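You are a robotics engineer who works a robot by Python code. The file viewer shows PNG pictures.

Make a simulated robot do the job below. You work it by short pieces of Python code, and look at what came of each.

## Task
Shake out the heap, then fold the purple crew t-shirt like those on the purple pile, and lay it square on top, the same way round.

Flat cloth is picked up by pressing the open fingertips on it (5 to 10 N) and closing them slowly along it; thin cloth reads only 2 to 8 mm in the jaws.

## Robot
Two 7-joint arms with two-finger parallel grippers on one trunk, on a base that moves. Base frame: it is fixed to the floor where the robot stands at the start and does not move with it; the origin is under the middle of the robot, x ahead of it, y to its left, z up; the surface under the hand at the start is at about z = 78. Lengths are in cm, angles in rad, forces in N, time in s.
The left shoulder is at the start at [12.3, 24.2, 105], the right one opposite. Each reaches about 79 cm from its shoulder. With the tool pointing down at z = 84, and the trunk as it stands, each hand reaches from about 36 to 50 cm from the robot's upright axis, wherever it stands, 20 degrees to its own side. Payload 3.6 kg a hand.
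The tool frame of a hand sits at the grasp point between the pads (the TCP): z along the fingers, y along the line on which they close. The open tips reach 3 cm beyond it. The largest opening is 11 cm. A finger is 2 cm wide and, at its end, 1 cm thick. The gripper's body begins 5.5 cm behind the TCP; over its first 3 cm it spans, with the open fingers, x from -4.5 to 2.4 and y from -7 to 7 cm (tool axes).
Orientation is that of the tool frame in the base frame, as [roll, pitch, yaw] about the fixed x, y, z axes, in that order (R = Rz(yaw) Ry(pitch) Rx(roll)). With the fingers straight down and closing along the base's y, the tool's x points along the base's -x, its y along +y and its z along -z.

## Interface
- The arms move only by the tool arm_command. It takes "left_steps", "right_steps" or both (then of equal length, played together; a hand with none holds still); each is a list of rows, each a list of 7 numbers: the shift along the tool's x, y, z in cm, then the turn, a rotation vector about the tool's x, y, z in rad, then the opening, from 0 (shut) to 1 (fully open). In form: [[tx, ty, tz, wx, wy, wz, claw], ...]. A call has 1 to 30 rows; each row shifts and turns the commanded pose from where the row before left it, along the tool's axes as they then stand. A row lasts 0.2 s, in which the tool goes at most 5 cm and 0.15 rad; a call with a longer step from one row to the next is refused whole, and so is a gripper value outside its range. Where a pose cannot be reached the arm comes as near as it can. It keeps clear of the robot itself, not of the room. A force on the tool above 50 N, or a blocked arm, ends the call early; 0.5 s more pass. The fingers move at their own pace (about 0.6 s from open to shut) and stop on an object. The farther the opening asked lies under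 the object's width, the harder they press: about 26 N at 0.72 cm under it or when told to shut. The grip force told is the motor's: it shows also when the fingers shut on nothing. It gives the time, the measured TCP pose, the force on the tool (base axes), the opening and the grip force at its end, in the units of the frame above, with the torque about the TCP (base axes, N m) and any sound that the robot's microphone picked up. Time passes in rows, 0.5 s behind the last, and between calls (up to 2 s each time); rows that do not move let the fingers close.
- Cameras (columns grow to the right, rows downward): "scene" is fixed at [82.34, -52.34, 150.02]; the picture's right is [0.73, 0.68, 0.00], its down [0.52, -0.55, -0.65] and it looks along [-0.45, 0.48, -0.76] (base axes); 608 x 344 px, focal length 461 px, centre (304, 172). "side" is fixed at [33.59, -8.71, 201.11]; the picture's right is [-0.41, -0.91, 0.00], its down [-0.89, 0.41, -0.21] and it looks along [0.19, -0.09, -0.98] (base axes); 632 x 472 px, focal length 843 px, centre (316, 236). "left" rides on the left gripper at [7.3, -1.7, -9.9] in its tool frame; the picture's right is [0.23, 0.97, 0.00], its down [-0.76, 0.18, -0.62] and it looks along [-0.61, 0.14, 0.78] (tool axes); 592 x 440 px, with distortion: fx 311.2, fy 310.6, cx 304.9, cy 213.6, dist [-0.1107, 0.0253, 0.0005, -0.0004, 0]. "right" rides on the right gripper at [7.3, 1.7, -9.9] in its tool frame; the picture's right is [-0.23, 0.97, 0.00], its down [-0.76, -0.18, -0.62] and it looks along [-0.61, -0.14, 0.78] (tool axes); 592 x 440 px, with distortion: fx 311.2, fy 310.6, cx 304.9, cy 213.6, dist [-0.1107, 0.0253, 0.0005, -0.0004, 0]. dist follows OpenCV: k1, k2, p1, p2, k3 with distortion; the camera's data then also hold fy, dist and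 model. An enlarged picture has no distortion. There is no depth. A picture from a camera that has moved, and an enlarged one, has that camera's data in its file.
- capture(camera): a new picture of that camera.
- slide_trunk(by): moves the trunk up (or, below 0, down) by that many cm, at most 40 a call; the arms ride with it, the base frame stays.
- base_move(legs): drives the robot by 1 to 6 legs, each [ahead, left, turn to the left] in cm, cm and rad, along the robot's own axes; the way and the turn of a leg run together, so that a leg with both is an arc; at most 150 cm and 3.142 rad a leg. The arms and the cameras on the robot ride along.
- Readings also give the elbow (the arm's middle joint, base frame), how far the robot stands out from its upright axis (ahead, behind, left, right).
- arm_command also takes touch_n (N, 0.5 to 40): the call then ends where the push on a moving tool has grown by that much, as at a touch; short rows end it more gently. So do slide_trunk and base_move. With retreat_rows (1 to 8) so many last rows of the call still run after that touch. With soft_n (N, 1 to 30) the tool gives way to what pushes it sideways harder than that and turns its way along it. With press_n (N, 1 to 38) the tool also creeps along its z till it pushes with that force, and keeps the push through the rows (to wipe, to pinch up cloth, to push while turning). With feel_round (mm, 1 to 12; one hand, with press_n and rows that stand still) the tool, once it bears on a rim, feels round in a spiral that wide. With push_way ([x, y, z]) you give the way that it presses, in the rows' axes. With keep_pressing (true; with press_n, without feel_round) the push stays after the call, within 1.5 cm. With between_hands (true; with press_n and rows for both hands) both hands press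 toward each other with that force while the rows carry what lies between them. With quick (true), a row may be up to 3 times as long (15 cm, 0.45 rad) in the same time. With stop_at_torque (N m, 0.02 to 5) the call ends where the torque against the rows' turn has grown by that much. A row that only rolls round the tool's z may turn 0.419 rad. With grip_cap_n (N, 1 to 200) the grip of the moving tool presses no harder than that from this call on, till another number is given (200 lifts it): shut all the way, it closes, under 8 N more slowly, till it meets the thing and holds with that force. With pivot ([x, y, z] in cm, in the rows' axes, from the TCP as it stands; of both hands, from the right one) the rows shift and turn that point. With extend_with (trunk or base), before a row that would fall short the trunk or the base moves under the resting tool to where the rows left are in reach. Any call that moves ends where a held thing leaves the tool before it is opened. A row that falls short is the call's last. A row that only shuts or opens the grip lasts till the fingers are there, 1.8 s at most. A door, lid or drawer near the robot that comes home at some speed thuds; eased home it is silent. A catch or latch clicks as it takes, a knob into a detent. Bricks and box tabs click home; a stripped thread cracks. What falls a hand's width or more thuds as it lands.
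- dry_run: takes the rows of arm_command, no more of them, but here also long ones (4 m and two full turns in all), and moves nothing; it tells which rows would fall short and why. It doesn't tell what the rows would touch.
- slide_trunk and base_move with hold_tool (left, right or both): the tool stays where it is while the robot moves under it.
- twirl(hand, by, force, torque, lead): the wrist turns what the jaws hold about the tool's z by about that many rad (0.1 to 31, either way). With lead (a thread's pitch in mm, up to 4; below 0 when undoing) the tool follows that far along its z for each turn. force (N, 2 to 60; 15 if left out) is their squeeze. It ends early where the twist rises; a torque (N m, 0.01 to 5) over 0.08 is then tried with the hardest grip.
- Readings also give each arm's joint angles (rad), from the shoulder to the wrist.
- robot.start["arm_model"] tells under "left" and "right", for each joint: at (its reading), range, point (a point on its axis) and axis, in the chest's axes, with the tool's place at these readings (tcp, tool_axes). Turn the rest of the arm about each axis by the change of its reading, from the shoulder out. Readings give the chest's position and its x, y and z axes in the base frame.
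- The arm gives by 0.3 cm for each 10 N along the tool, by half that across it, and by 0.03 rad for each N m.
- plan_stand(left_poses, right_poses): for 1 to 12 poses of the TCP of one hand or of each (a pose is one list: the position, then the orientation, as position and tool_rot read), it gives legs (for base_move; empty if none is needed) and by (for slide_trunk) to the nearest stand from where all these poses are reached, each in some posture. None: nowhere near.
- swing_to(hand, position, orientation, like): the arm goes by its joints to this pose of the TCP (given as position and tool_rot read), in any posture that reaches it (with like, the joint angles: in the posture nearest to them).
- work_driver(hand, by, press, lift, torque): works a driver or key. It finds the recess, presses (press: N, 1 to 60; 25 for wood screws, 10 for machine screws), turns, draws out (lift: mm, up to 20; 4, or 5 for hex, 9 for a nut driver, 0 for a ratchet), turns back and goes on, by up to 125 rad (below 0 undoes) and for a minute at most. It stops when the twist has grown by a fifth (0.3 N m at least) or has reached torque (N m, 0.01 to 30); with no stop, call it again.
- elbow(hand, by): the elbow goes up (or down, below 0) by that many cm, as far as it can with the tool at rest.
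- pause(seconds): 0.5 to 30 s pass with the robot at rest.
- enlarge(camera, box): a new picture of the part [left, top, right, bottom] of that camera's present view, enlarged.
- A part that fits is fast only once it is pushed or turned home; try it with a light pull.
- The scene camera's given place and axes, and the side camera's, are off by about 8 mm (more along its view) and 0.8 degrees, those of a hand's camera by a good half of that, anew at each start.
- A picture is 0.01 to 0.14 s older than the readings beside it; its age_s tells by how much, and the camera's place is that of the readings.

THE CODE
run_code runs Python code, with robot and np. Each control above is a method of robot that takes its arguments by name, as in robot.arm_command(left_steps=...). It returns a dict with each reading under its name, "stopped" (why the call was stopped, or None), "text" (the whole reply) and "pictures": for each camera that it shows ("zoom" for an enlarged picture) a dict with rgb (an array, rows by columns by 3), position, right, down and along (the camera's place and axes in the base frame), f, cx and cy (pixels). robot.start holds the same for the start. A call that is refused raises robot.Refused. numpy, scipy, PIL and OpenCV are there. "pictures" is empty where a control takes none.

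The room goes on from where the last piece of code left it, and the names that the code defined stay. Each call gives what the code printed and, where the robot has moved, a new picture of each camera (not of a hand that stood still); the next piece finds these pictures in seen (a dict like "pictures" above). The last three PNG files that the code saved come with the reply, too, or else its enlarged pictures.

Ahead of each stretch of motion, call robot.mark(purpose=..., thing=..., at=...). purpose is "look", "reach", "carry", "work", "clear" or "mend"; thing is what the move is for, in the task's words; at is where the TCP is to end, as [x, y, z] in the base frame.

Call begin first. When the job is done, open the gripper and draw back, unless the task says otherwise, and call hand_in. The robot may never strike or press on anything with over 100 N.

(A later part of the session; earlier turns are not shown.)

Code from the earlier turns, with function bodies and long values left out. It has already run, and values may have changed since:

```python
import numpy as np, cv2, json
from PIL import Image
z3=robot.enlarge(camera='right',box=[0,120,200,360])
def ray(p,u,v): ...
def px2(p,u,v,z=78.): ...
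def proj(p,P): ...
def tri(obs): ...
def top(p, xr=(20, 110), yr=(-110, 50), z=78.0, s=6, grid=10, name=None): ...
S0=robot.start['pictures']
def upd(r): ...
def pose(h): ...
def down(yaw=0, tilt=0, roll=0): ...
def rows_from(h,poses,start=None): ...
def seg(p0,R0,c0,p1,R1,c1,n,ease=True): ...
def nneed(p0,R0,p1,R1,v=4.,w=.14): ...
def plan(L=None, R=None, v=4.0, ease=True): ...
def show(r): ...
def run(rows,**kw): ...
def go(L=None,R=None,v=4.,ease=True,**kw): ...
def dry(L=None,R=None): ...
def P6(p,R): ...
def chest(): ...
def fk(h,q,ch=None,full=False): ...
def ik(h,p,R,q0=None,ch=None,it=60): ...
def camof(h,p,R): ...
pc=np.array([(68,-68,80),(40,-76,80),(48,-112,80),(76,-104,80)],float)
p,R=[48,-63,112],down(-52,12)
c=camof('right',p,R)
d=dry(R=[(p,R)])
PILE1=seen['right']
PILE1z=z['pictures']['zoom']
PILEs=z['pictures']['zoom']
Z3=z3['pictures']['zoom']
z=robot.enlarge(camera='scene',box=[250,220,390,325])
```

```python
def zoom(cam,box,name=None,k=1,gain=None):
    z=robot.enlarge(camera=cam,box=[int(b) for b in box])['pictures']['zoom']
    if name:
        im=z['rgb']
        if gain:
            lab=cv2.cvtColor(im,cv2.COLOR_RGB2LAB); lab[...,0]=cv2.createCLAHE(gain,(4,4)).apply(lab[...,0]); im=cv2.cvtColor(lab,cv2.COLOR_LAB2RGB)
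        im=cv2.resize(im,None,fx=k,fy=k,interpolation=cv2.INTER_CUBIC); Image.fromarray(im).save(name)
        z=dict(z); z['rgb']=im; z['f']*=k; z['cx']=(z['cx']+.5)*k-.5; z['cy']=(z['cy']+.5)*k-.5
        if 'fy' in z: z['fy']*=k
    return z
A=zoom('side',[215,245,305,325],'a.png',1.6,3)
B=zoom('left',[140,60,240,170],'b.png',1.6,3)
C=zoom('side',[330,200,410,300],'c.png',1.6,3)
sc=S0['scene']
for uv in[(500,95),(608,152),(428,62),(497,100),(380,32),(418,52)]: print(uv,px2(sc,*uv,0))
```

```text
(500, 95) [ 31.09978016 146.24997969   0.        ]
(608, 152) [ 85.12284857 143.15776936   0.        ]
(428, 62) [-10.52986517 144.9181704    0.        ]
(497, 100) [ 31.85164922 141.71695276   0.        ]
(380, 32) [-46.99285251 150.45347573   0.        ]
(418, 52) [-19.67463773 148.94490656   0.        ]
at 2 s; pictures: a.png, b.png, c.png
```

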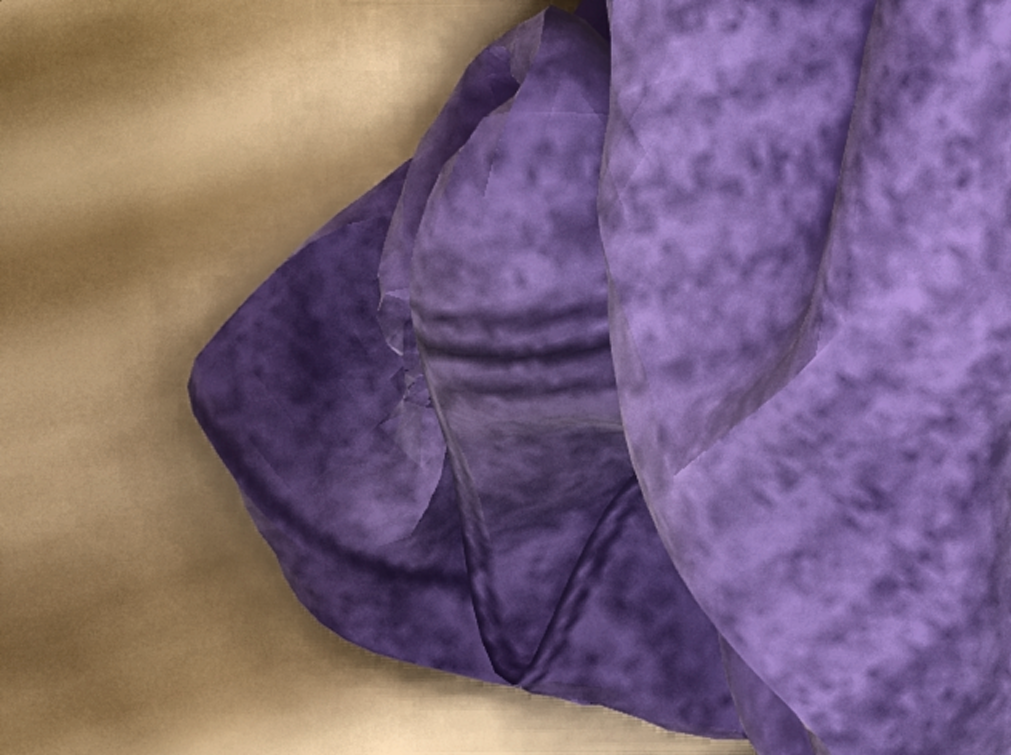

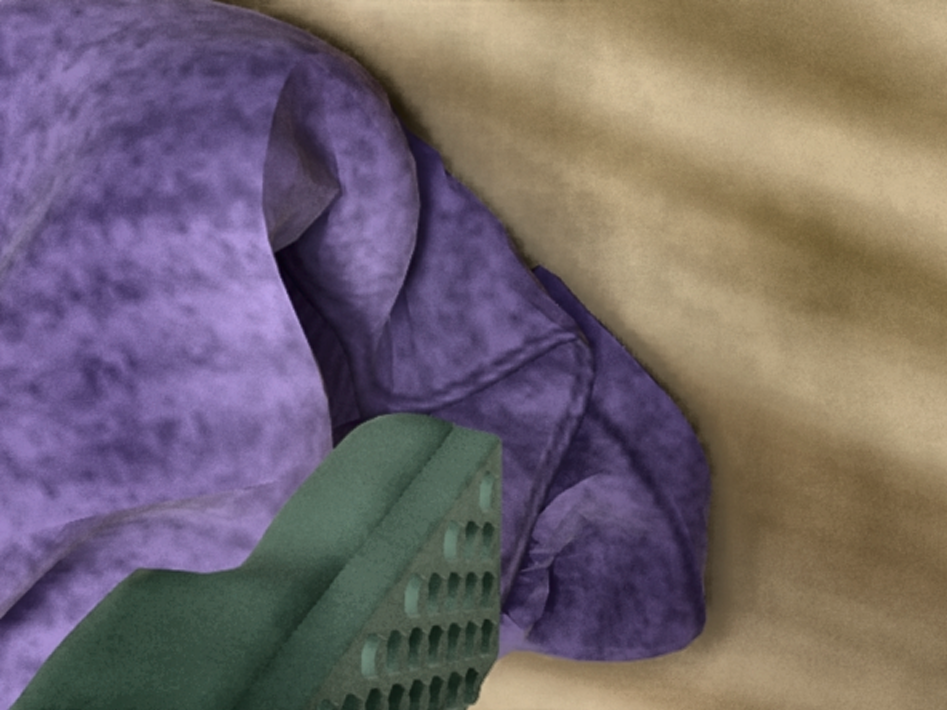

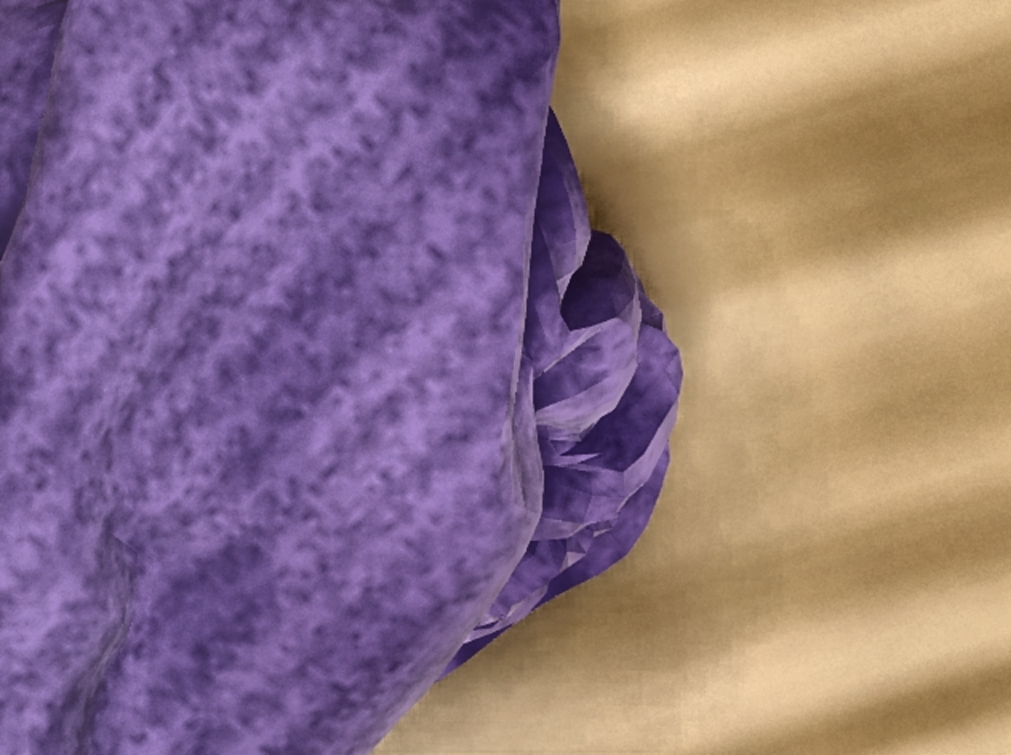

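```python
print('tip',tri([(A,520,685),(B,578,337)]))
print('dark corner',tri([(A,190,375),(B,705,635)]))
print('seam end',tri([(A,468,580),(B,588,410)]))
print('dark right',tri([(A,300,600),(B,708,465)]))
print('V right end',tri([(A,635,485),(B,430,403)]))
D=zoom('scene',[330,180,400,250],'d.png',2,3)
E=zoom('side',[270,145,360,215],'e.png',1.6,3)
F=zoom('scene',[250,215,330,295],'f.png',2,3)
```

```text
tip (array([49.12989351, -7.4199553 , 79.81758184]), [np.float64(0.23851640275371383), np.float64(0.23851640275369893)])
dark corner (array([55.90152656, -4.71731537, 78.48831912]), [np.float64(0.24397097515085142), np.float64(0.24397097515085214)])
seam end (array([51.05196487, -7.37355467, 78.86958603]), [np.float64(0.28202070179880684), np.float64(0.2820207017988139)])
dark right (array([51.93146629, -4.91787072, 78.33898156]), [np.float64(0.31139978908864907), np.float64(0.3113997890886554)])
V right end (array([ 51.18611502, -10.27257946,  79.85228905]), [np.float64(0.25964915681058826), np.float64(0.25964915681058787)])
at 2 s; pictures: d.png, e.png, f.png
```

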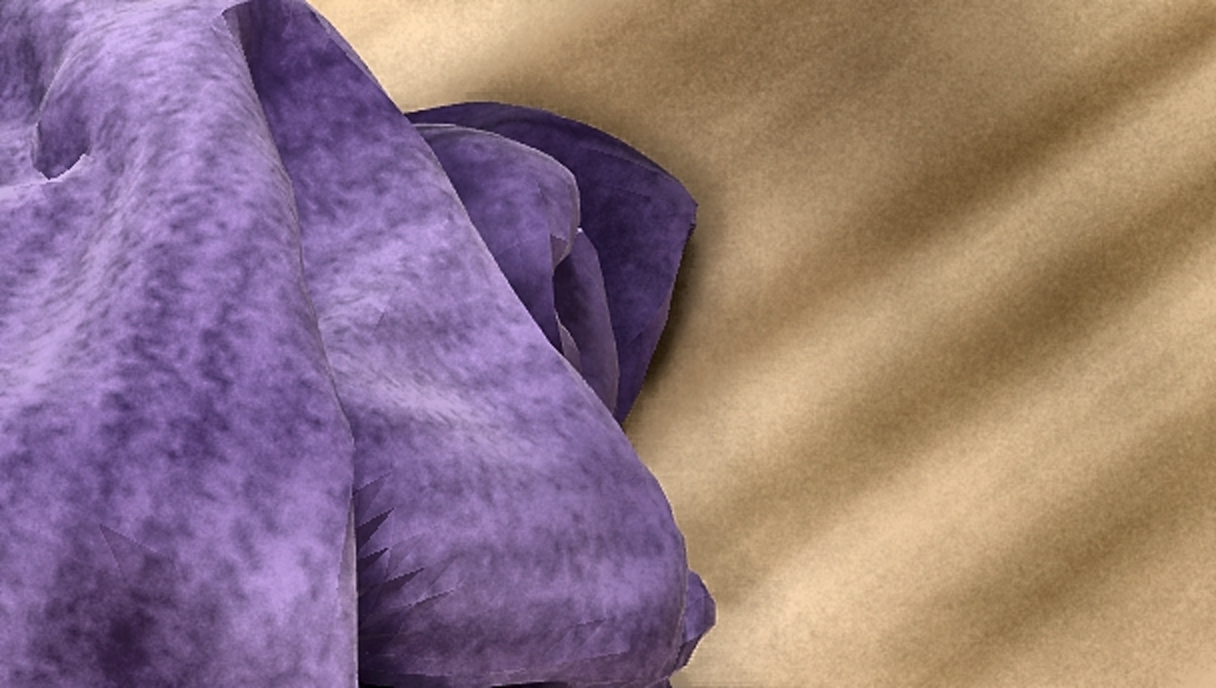

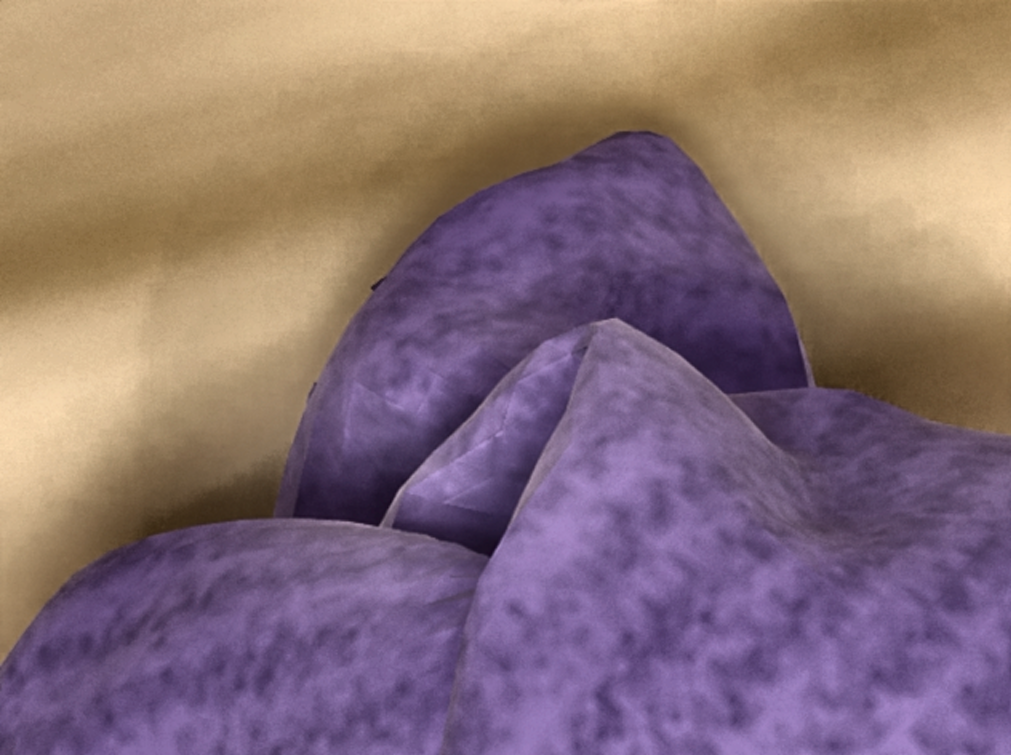

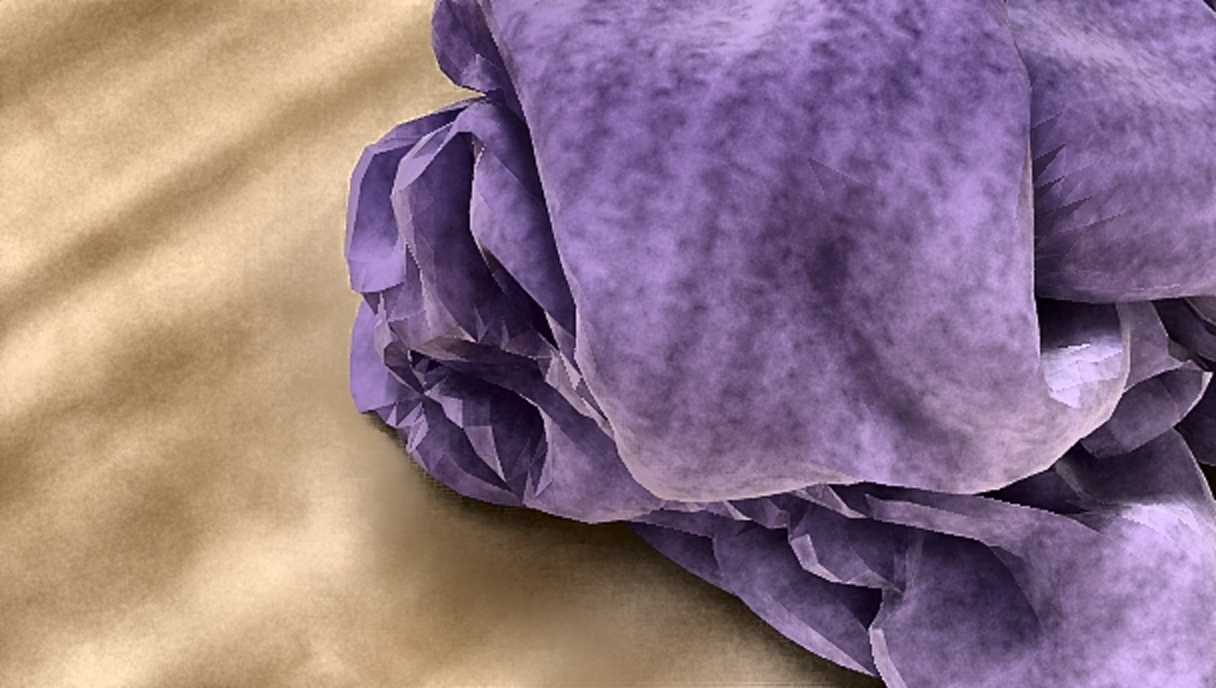

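```python
L=[([53,-8.3,91],down(-100),.75)]
R=[([46,-48,104],down(30,20),1)]
d=dry(L,R)
if 'every row' in d['text']:
    robot.mark(purpose='reach',thing='purple crew t-shirt',at=[53,-8.3,91])
    r=go(L,R)
```

```text
every row is in reach
t=6.8 stop=None
 left p=[53.02, -8.31, 91.02] rot=[-3.139, -0.002, 1.401] F=[0.0, 0.1, -0.3] w=8.26 g=0.0 q=[1.864, -0.087, -1.4, 1.237, 2.264, -2.154, 0.33]
 right p=[46.05, -48.04, 103.99] rot=[-3.131, 0.349, -2.614] F=[-0.1, -0.1, -0.1] w=10.99 g=0.0 q=[2.532, 1.536, -1.7, 1.78, 2.555, -2.175, 0.545]
 base [0.11, 0.16, -0.001] chest [10.44, -0.03, 105.59] trunk [-16.9, 59.4]
 left joints allow a turn about the tool's z of: [3.665, -3.316]
 right joints allow a turn about the tool's z of: [2.443, -3.491]
at 7 s; pictures: scene, right, left, side
```

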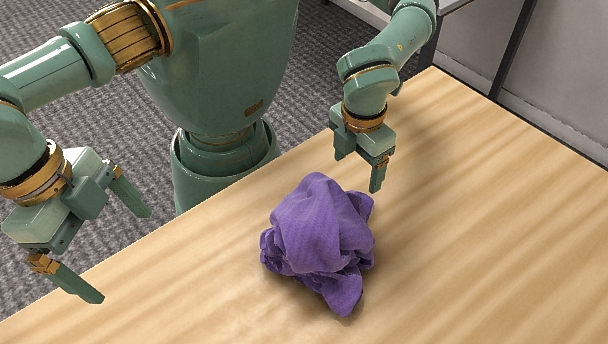

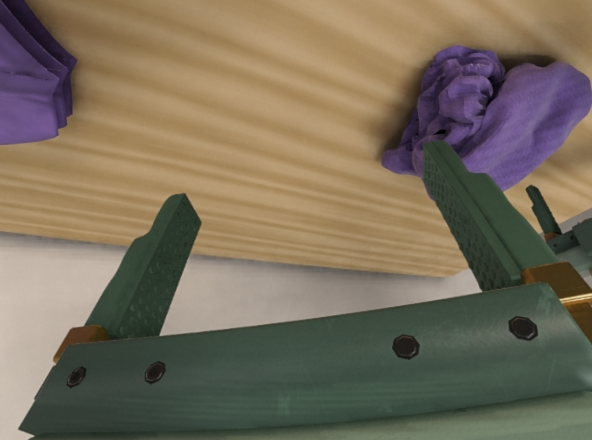

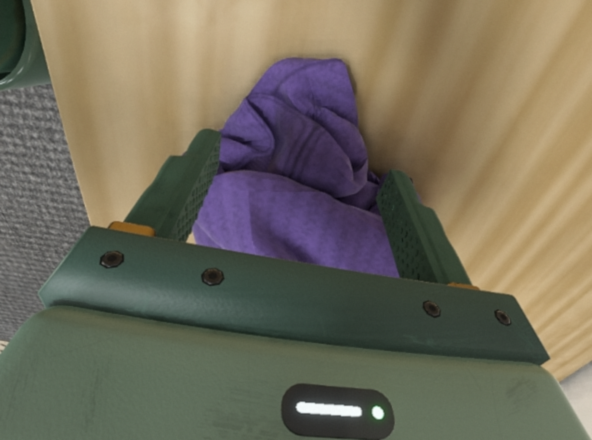

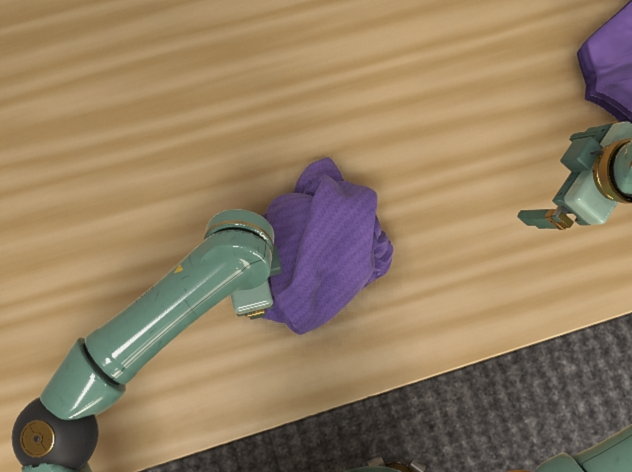

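```python
G=zoom('left',[200,45,400,215],'a.png',2,3)
def markpts(z,pts,name):
    im=z['rgb'].copy()
    for i,P in enumerate(pts):
        u,v=proj(z,np.array(P,float)); cv2.circle(im,(int(u),int(v)),5,(255,255,0),2); cv2.putText(im,str(i),(int(u)+6,int(v)),0,.6,(255,255,0),2)
    Image.fromarray(im).save(name)
markpts(G,[(49.1,-7.4,79.8),(55.9,-4.7,78.5),(49,-7.6,79),(57,-9,79),(53,-8.3,82)],'a.png')
```

```text
at 7 s; pictures: a.png
```

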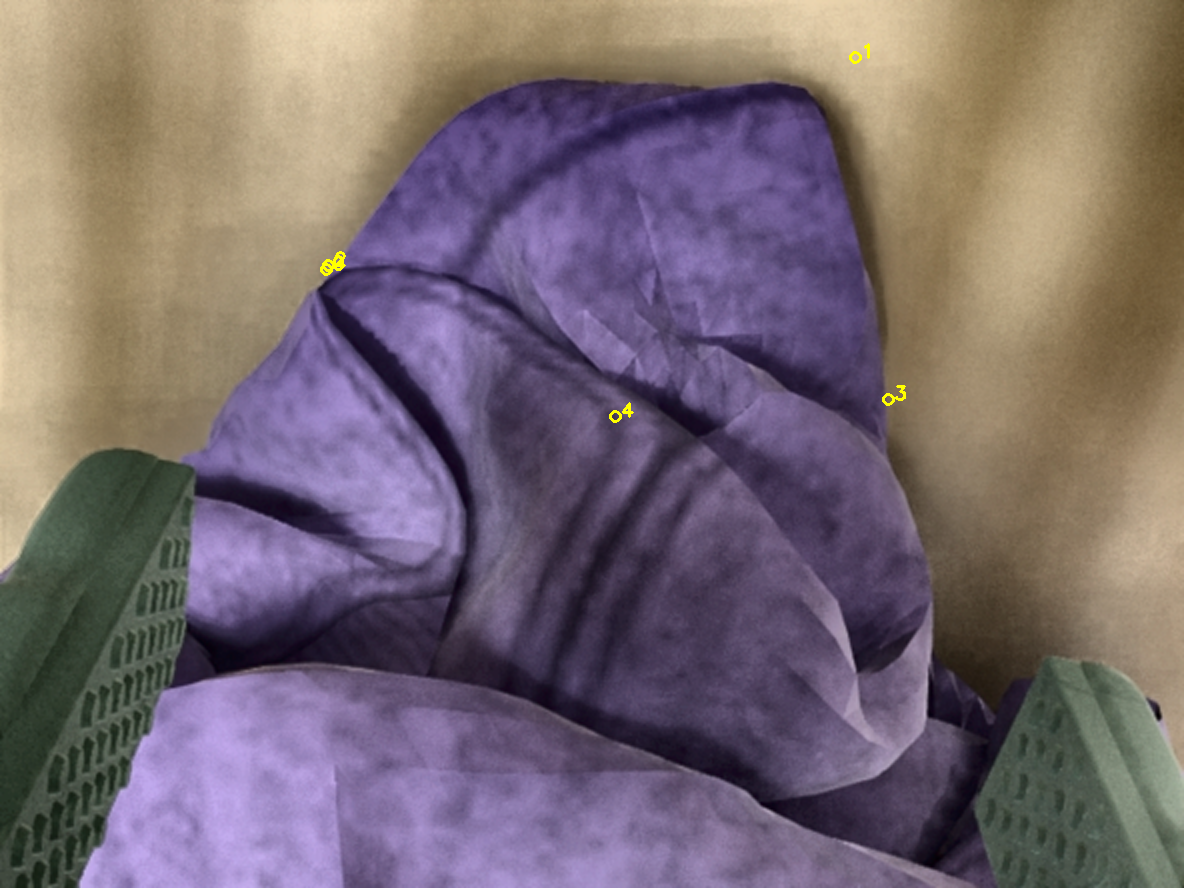

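```python
robot.mark(purpose='reach',thing='purple crew t-shirt',at=[52.8,-8.7,82])
r=go(L=[([52.8,-8.7,82.0],None,.72,6),(None,None,0,1)])
print(r['left_gripper_width'])
L=[([52,-6,108],down(-100,10),0),([55,-6,122],down(-80,45),0)]
dry(L)
```

```text
t=10.7 stop=None
 left p=[52.76, -8.69, 82.08] rot=[3.14, 0.0, 1.396] F=[0.0, 0.2, 1.1] w=0.73 g=18.5 q=[1.674, -0.093, -1.44, 1.241, 2.014, -2.019, 0.239]
 right p=[46.04, -47.99, 104.04] rot=[-3.131, 0.349, -2.614] F=[-0.4, 0.2, 0.0] w=10.99 g=0.0 q=[2.532, 1.534, -1.7, 1.78, 2.555, -2.176, 0.546]
 base [0.11, 0.16, -0.001] chest [10.43, -0.03, 105.59] trunk [-16.9, 59.4]
 left joints allow a turn about the tool's z of: [3.491, -3.316]
0.73
every row is in reach
at 11 s; pictures: scene, left, side
```

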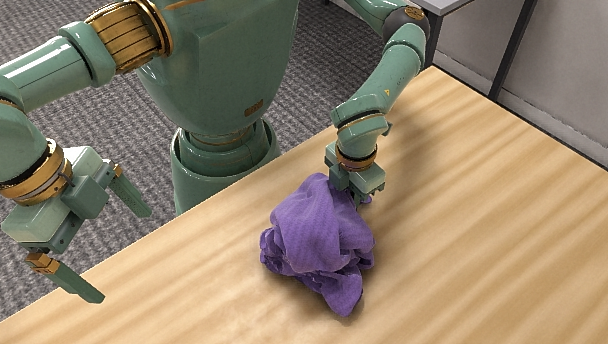

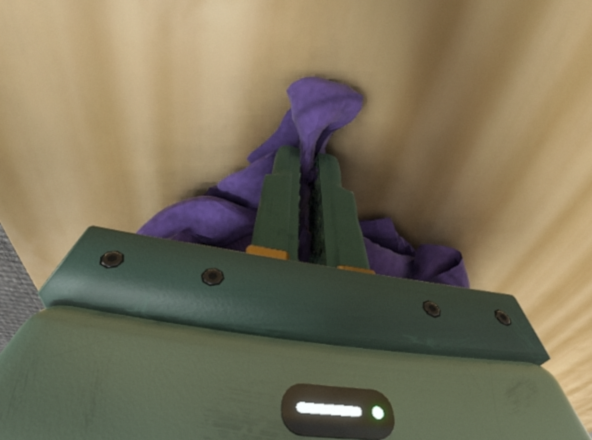

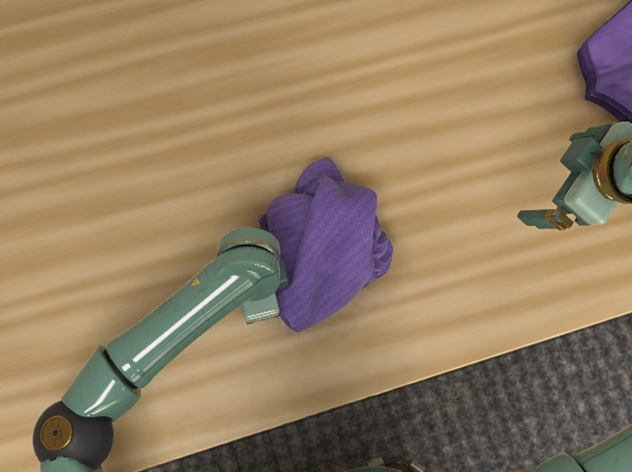

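```python
L=[([52,-6,104],down(-95,10),0),([54,-6,122],down(-80,45),0)]
R=[([47,-46,104],down(50,30),1),([48,-42,104],down(75,45),1)]
d=dry(L,R)
if 'every row' in d['text']:
    robot.mark(purpose='work',thing='shake out the heap',at=[54,-6,122])
    r=go(L,R)
```

```text
right hand would fall short: row 2 (row 2: joint 5 at its end (1 is at the shoulder); short by 1.1 cm and 0.14 rad; another posture of the arm reaches the last pose; with extend_with the robot looks for a place from which the rows are in reach)
at 15 s; pictures: scene, side
```

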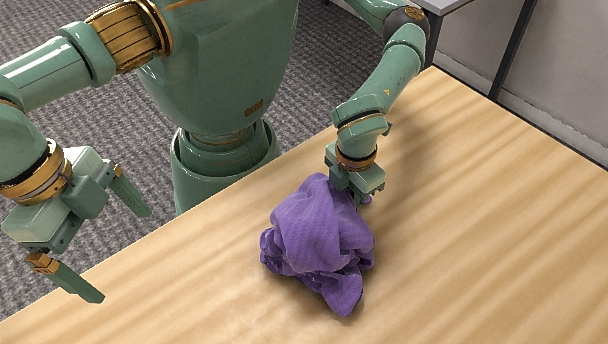

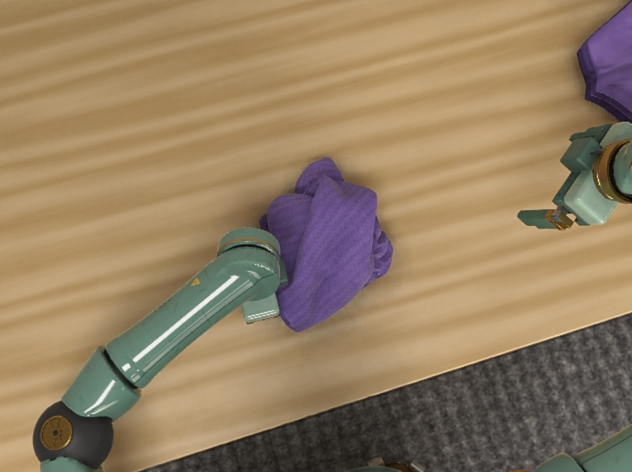

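```python
L=[([52,-6,104],down(-95,10),0),([54,-6,122],down(-80,45),0)]
R=[([47,-46,103],down(45,28),1),([49,-43,102],down(62,38),1)]
d=dry(L,R)
if 'every row' in d['text']:
    robot.mark(purpose='work',thing='shake out the heap',at=[54,-6,122])
    r=go(L,R)
```

```text
every row is in reach
t=21.7 stop=None
 left p=[54.05, -5.99, 122.01] rot=[3.14, 0.784, 1.744] F=[-0.3, -0.3, -1.1] w=0.7 g=17.8 q=[2.178, 0.145, -0.949, 1.216, 2.386, -1.834, 0.442]
 right p=[49.03, -43.05, 102.02] rot=[3.138, 0.662, -2.067] F=[-0.3, -0.2, 0.0] w=10.99 g=0.0 q=[2.382, 1.518, -1.728, 1.686, 2.707, -1.796, -0.265]
 base [0.11, 0.16, -0.001] chest [10.46, -0.02, 105.58] trunk [-16.9, 59.4]
 left joints allow a turn about the tool's z of: [4.014, -2.967]
 right joints allow a turn about the tool's z of: [3.316, -2.618]
at 22 s; pictures: scene, right, left, side
```

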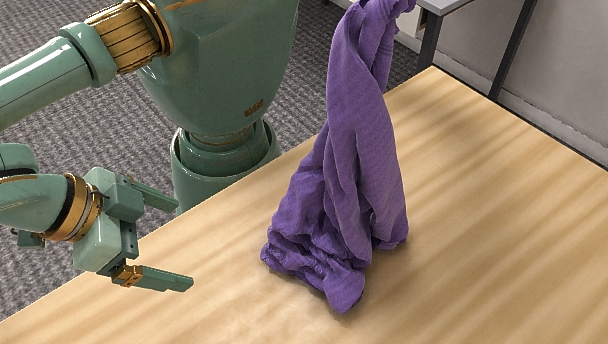

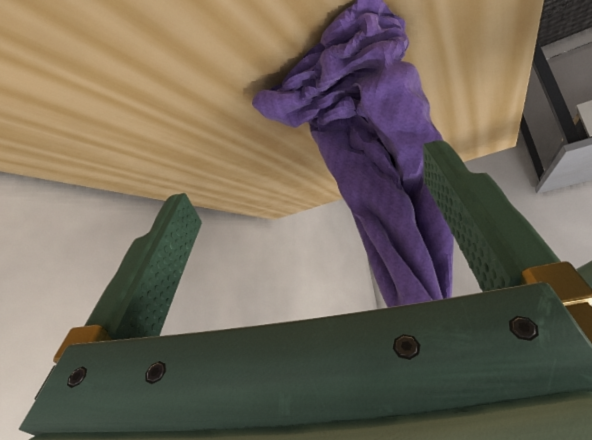

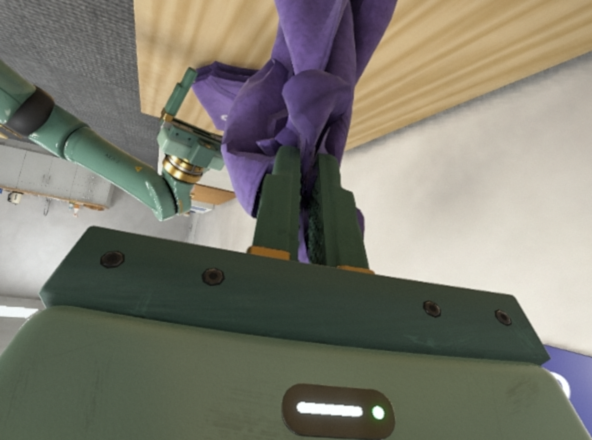

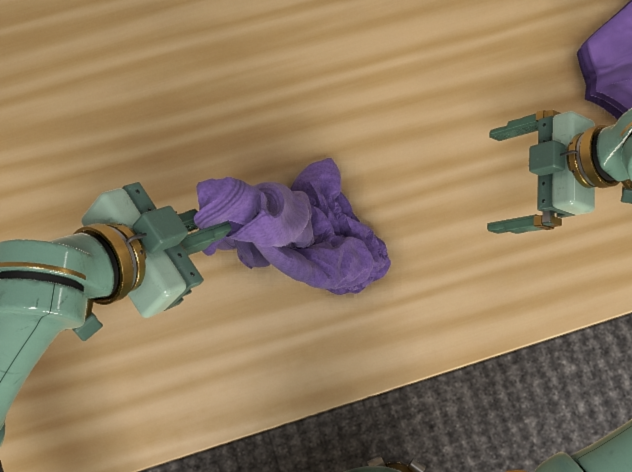

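```python
A=zoom('side',[185,160,335,280],'a.png',1.6,2.5)
B=zoom('left',[200,20,400,230],'b.png',1.8,2.5)
C=zoom('scene',[300,0,440,130],'c.png',2.2,2.5)
```

```text
at 23 s; pictures: a.png, b.png, c.png
```

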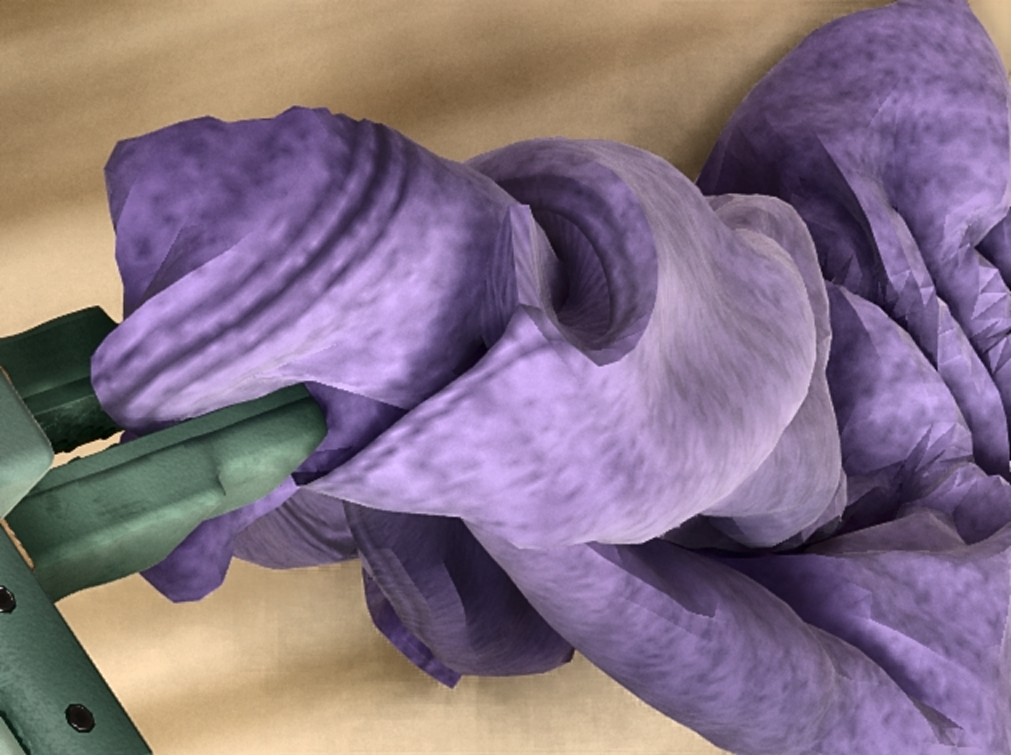

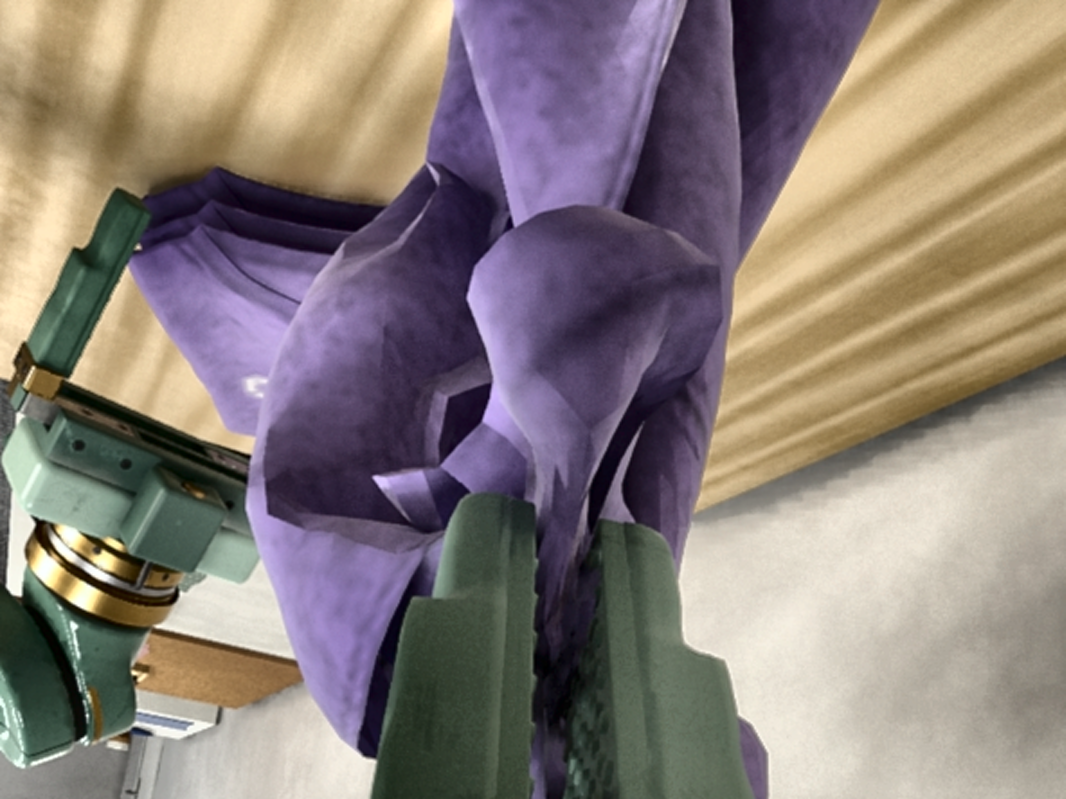

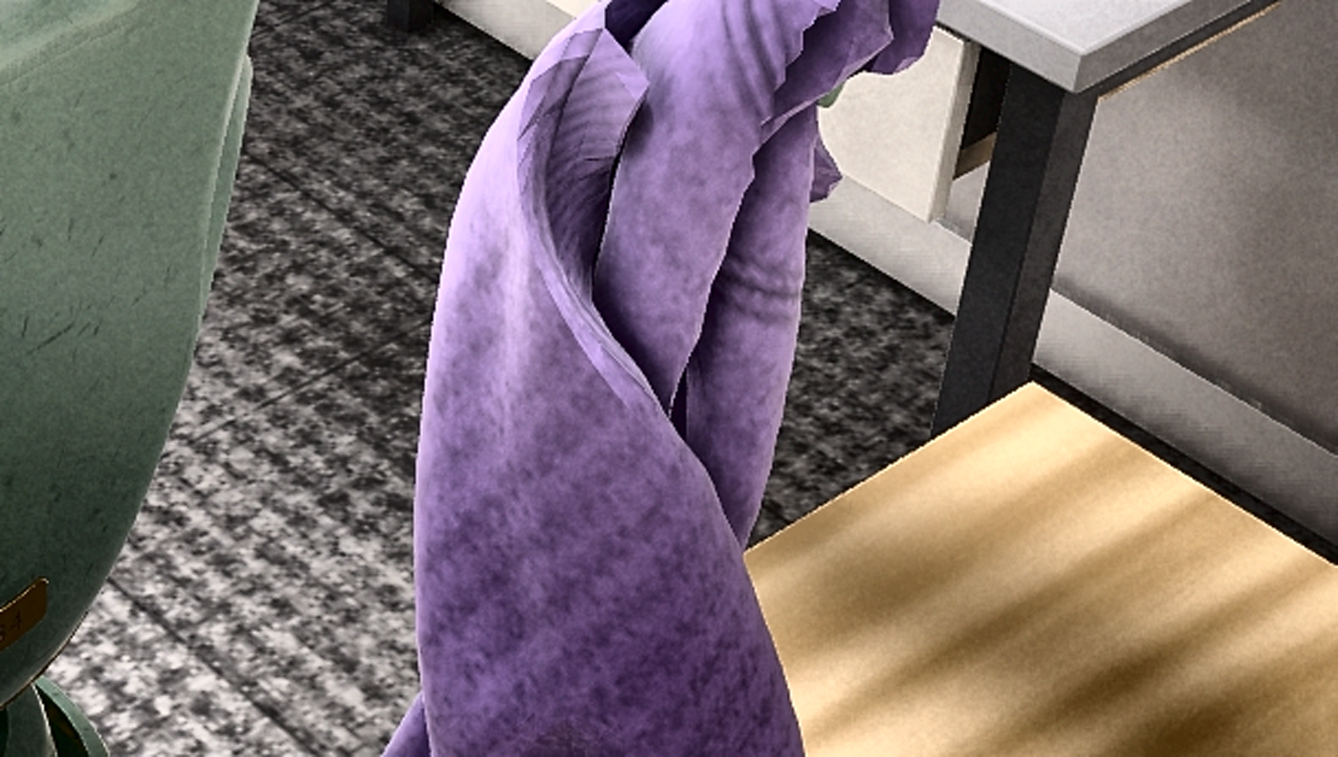

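```python
robot.mark(purpose='work',thing='shake out the heap',at=[54,-6,160])
r=upd(robot.slide_trunk(by=38));show(r);print(r['chest axes'],r['stands out'])
```

```text
t=28.6 stop=None
 left p=[54.08, -5.99, 159.94] rot=[3.14, 0.782, 1.749] F=[0.0, -0.1, -1.4] w=0.7 g=17.6 q=[1.967, -0.178, -0.6, 0.408, 2.094, -2.044, 0.038]
 right p=[49.02, -43.02, 139.96] rot=[-3.142, 0.665, -2.058] F=[0.0, 0.1, -0.3] w=10.99 g=0.2 q=[1.538, 1.189, -1.1, 1.286, 2.602, -1.925, -0.278]
 base [0.11, 0.16, -0.001] chest [0.63, -0.06, 143.43] trunk [-54.9, 21.4]
[[0.9999, 0.0, -0.0159], [0.0, 1.0, 0.0003], [0.0159, -0.0003, 0.9999]] [59.0, 27.0, 30.0, 60.0]
at 29 s; pictures: scene, right, left, side
```

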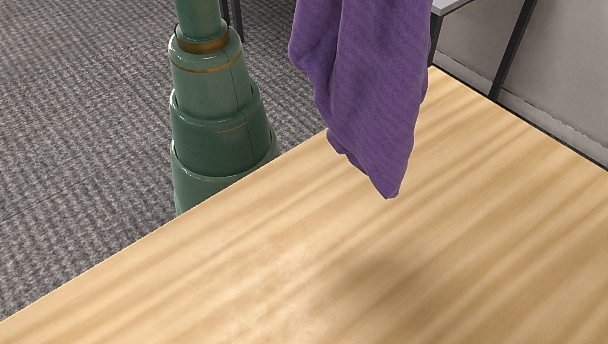

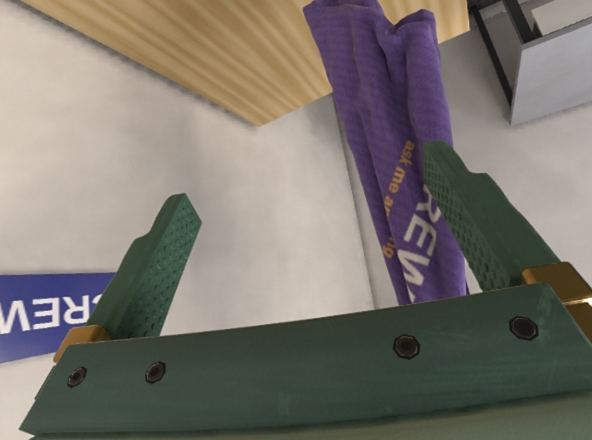

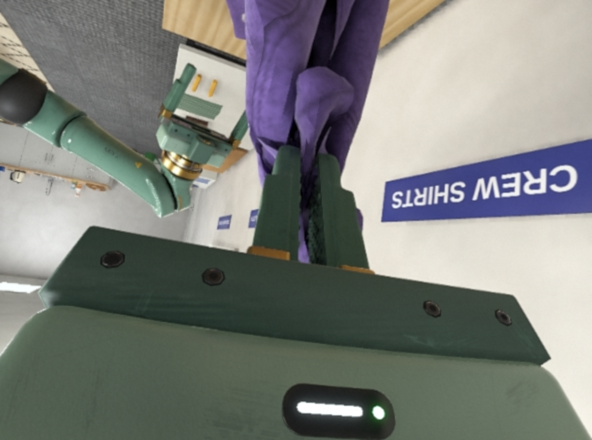

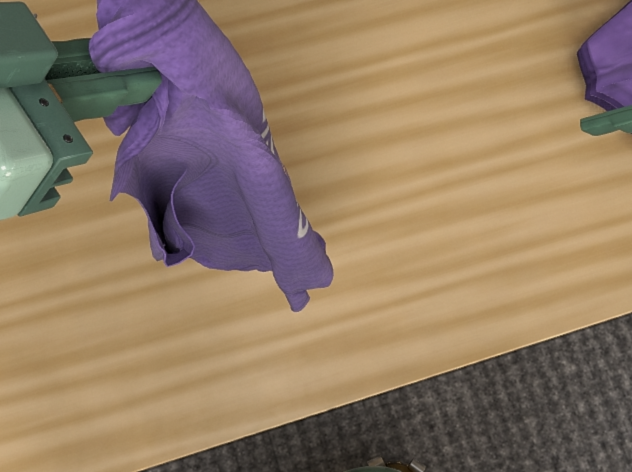

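```python
H1=dict(seen)
A=zoom('side',[70,0,350,320],'a.png',2,2.5)
B=zoom('right',[280,0,500,320],'b.png',2.2,2.5)
C=zoom('scene',[270,0,450,210],'c.png',2.5,2.5)
```

```text
at 31 s; pictures: a.png, b.png, c.png
```

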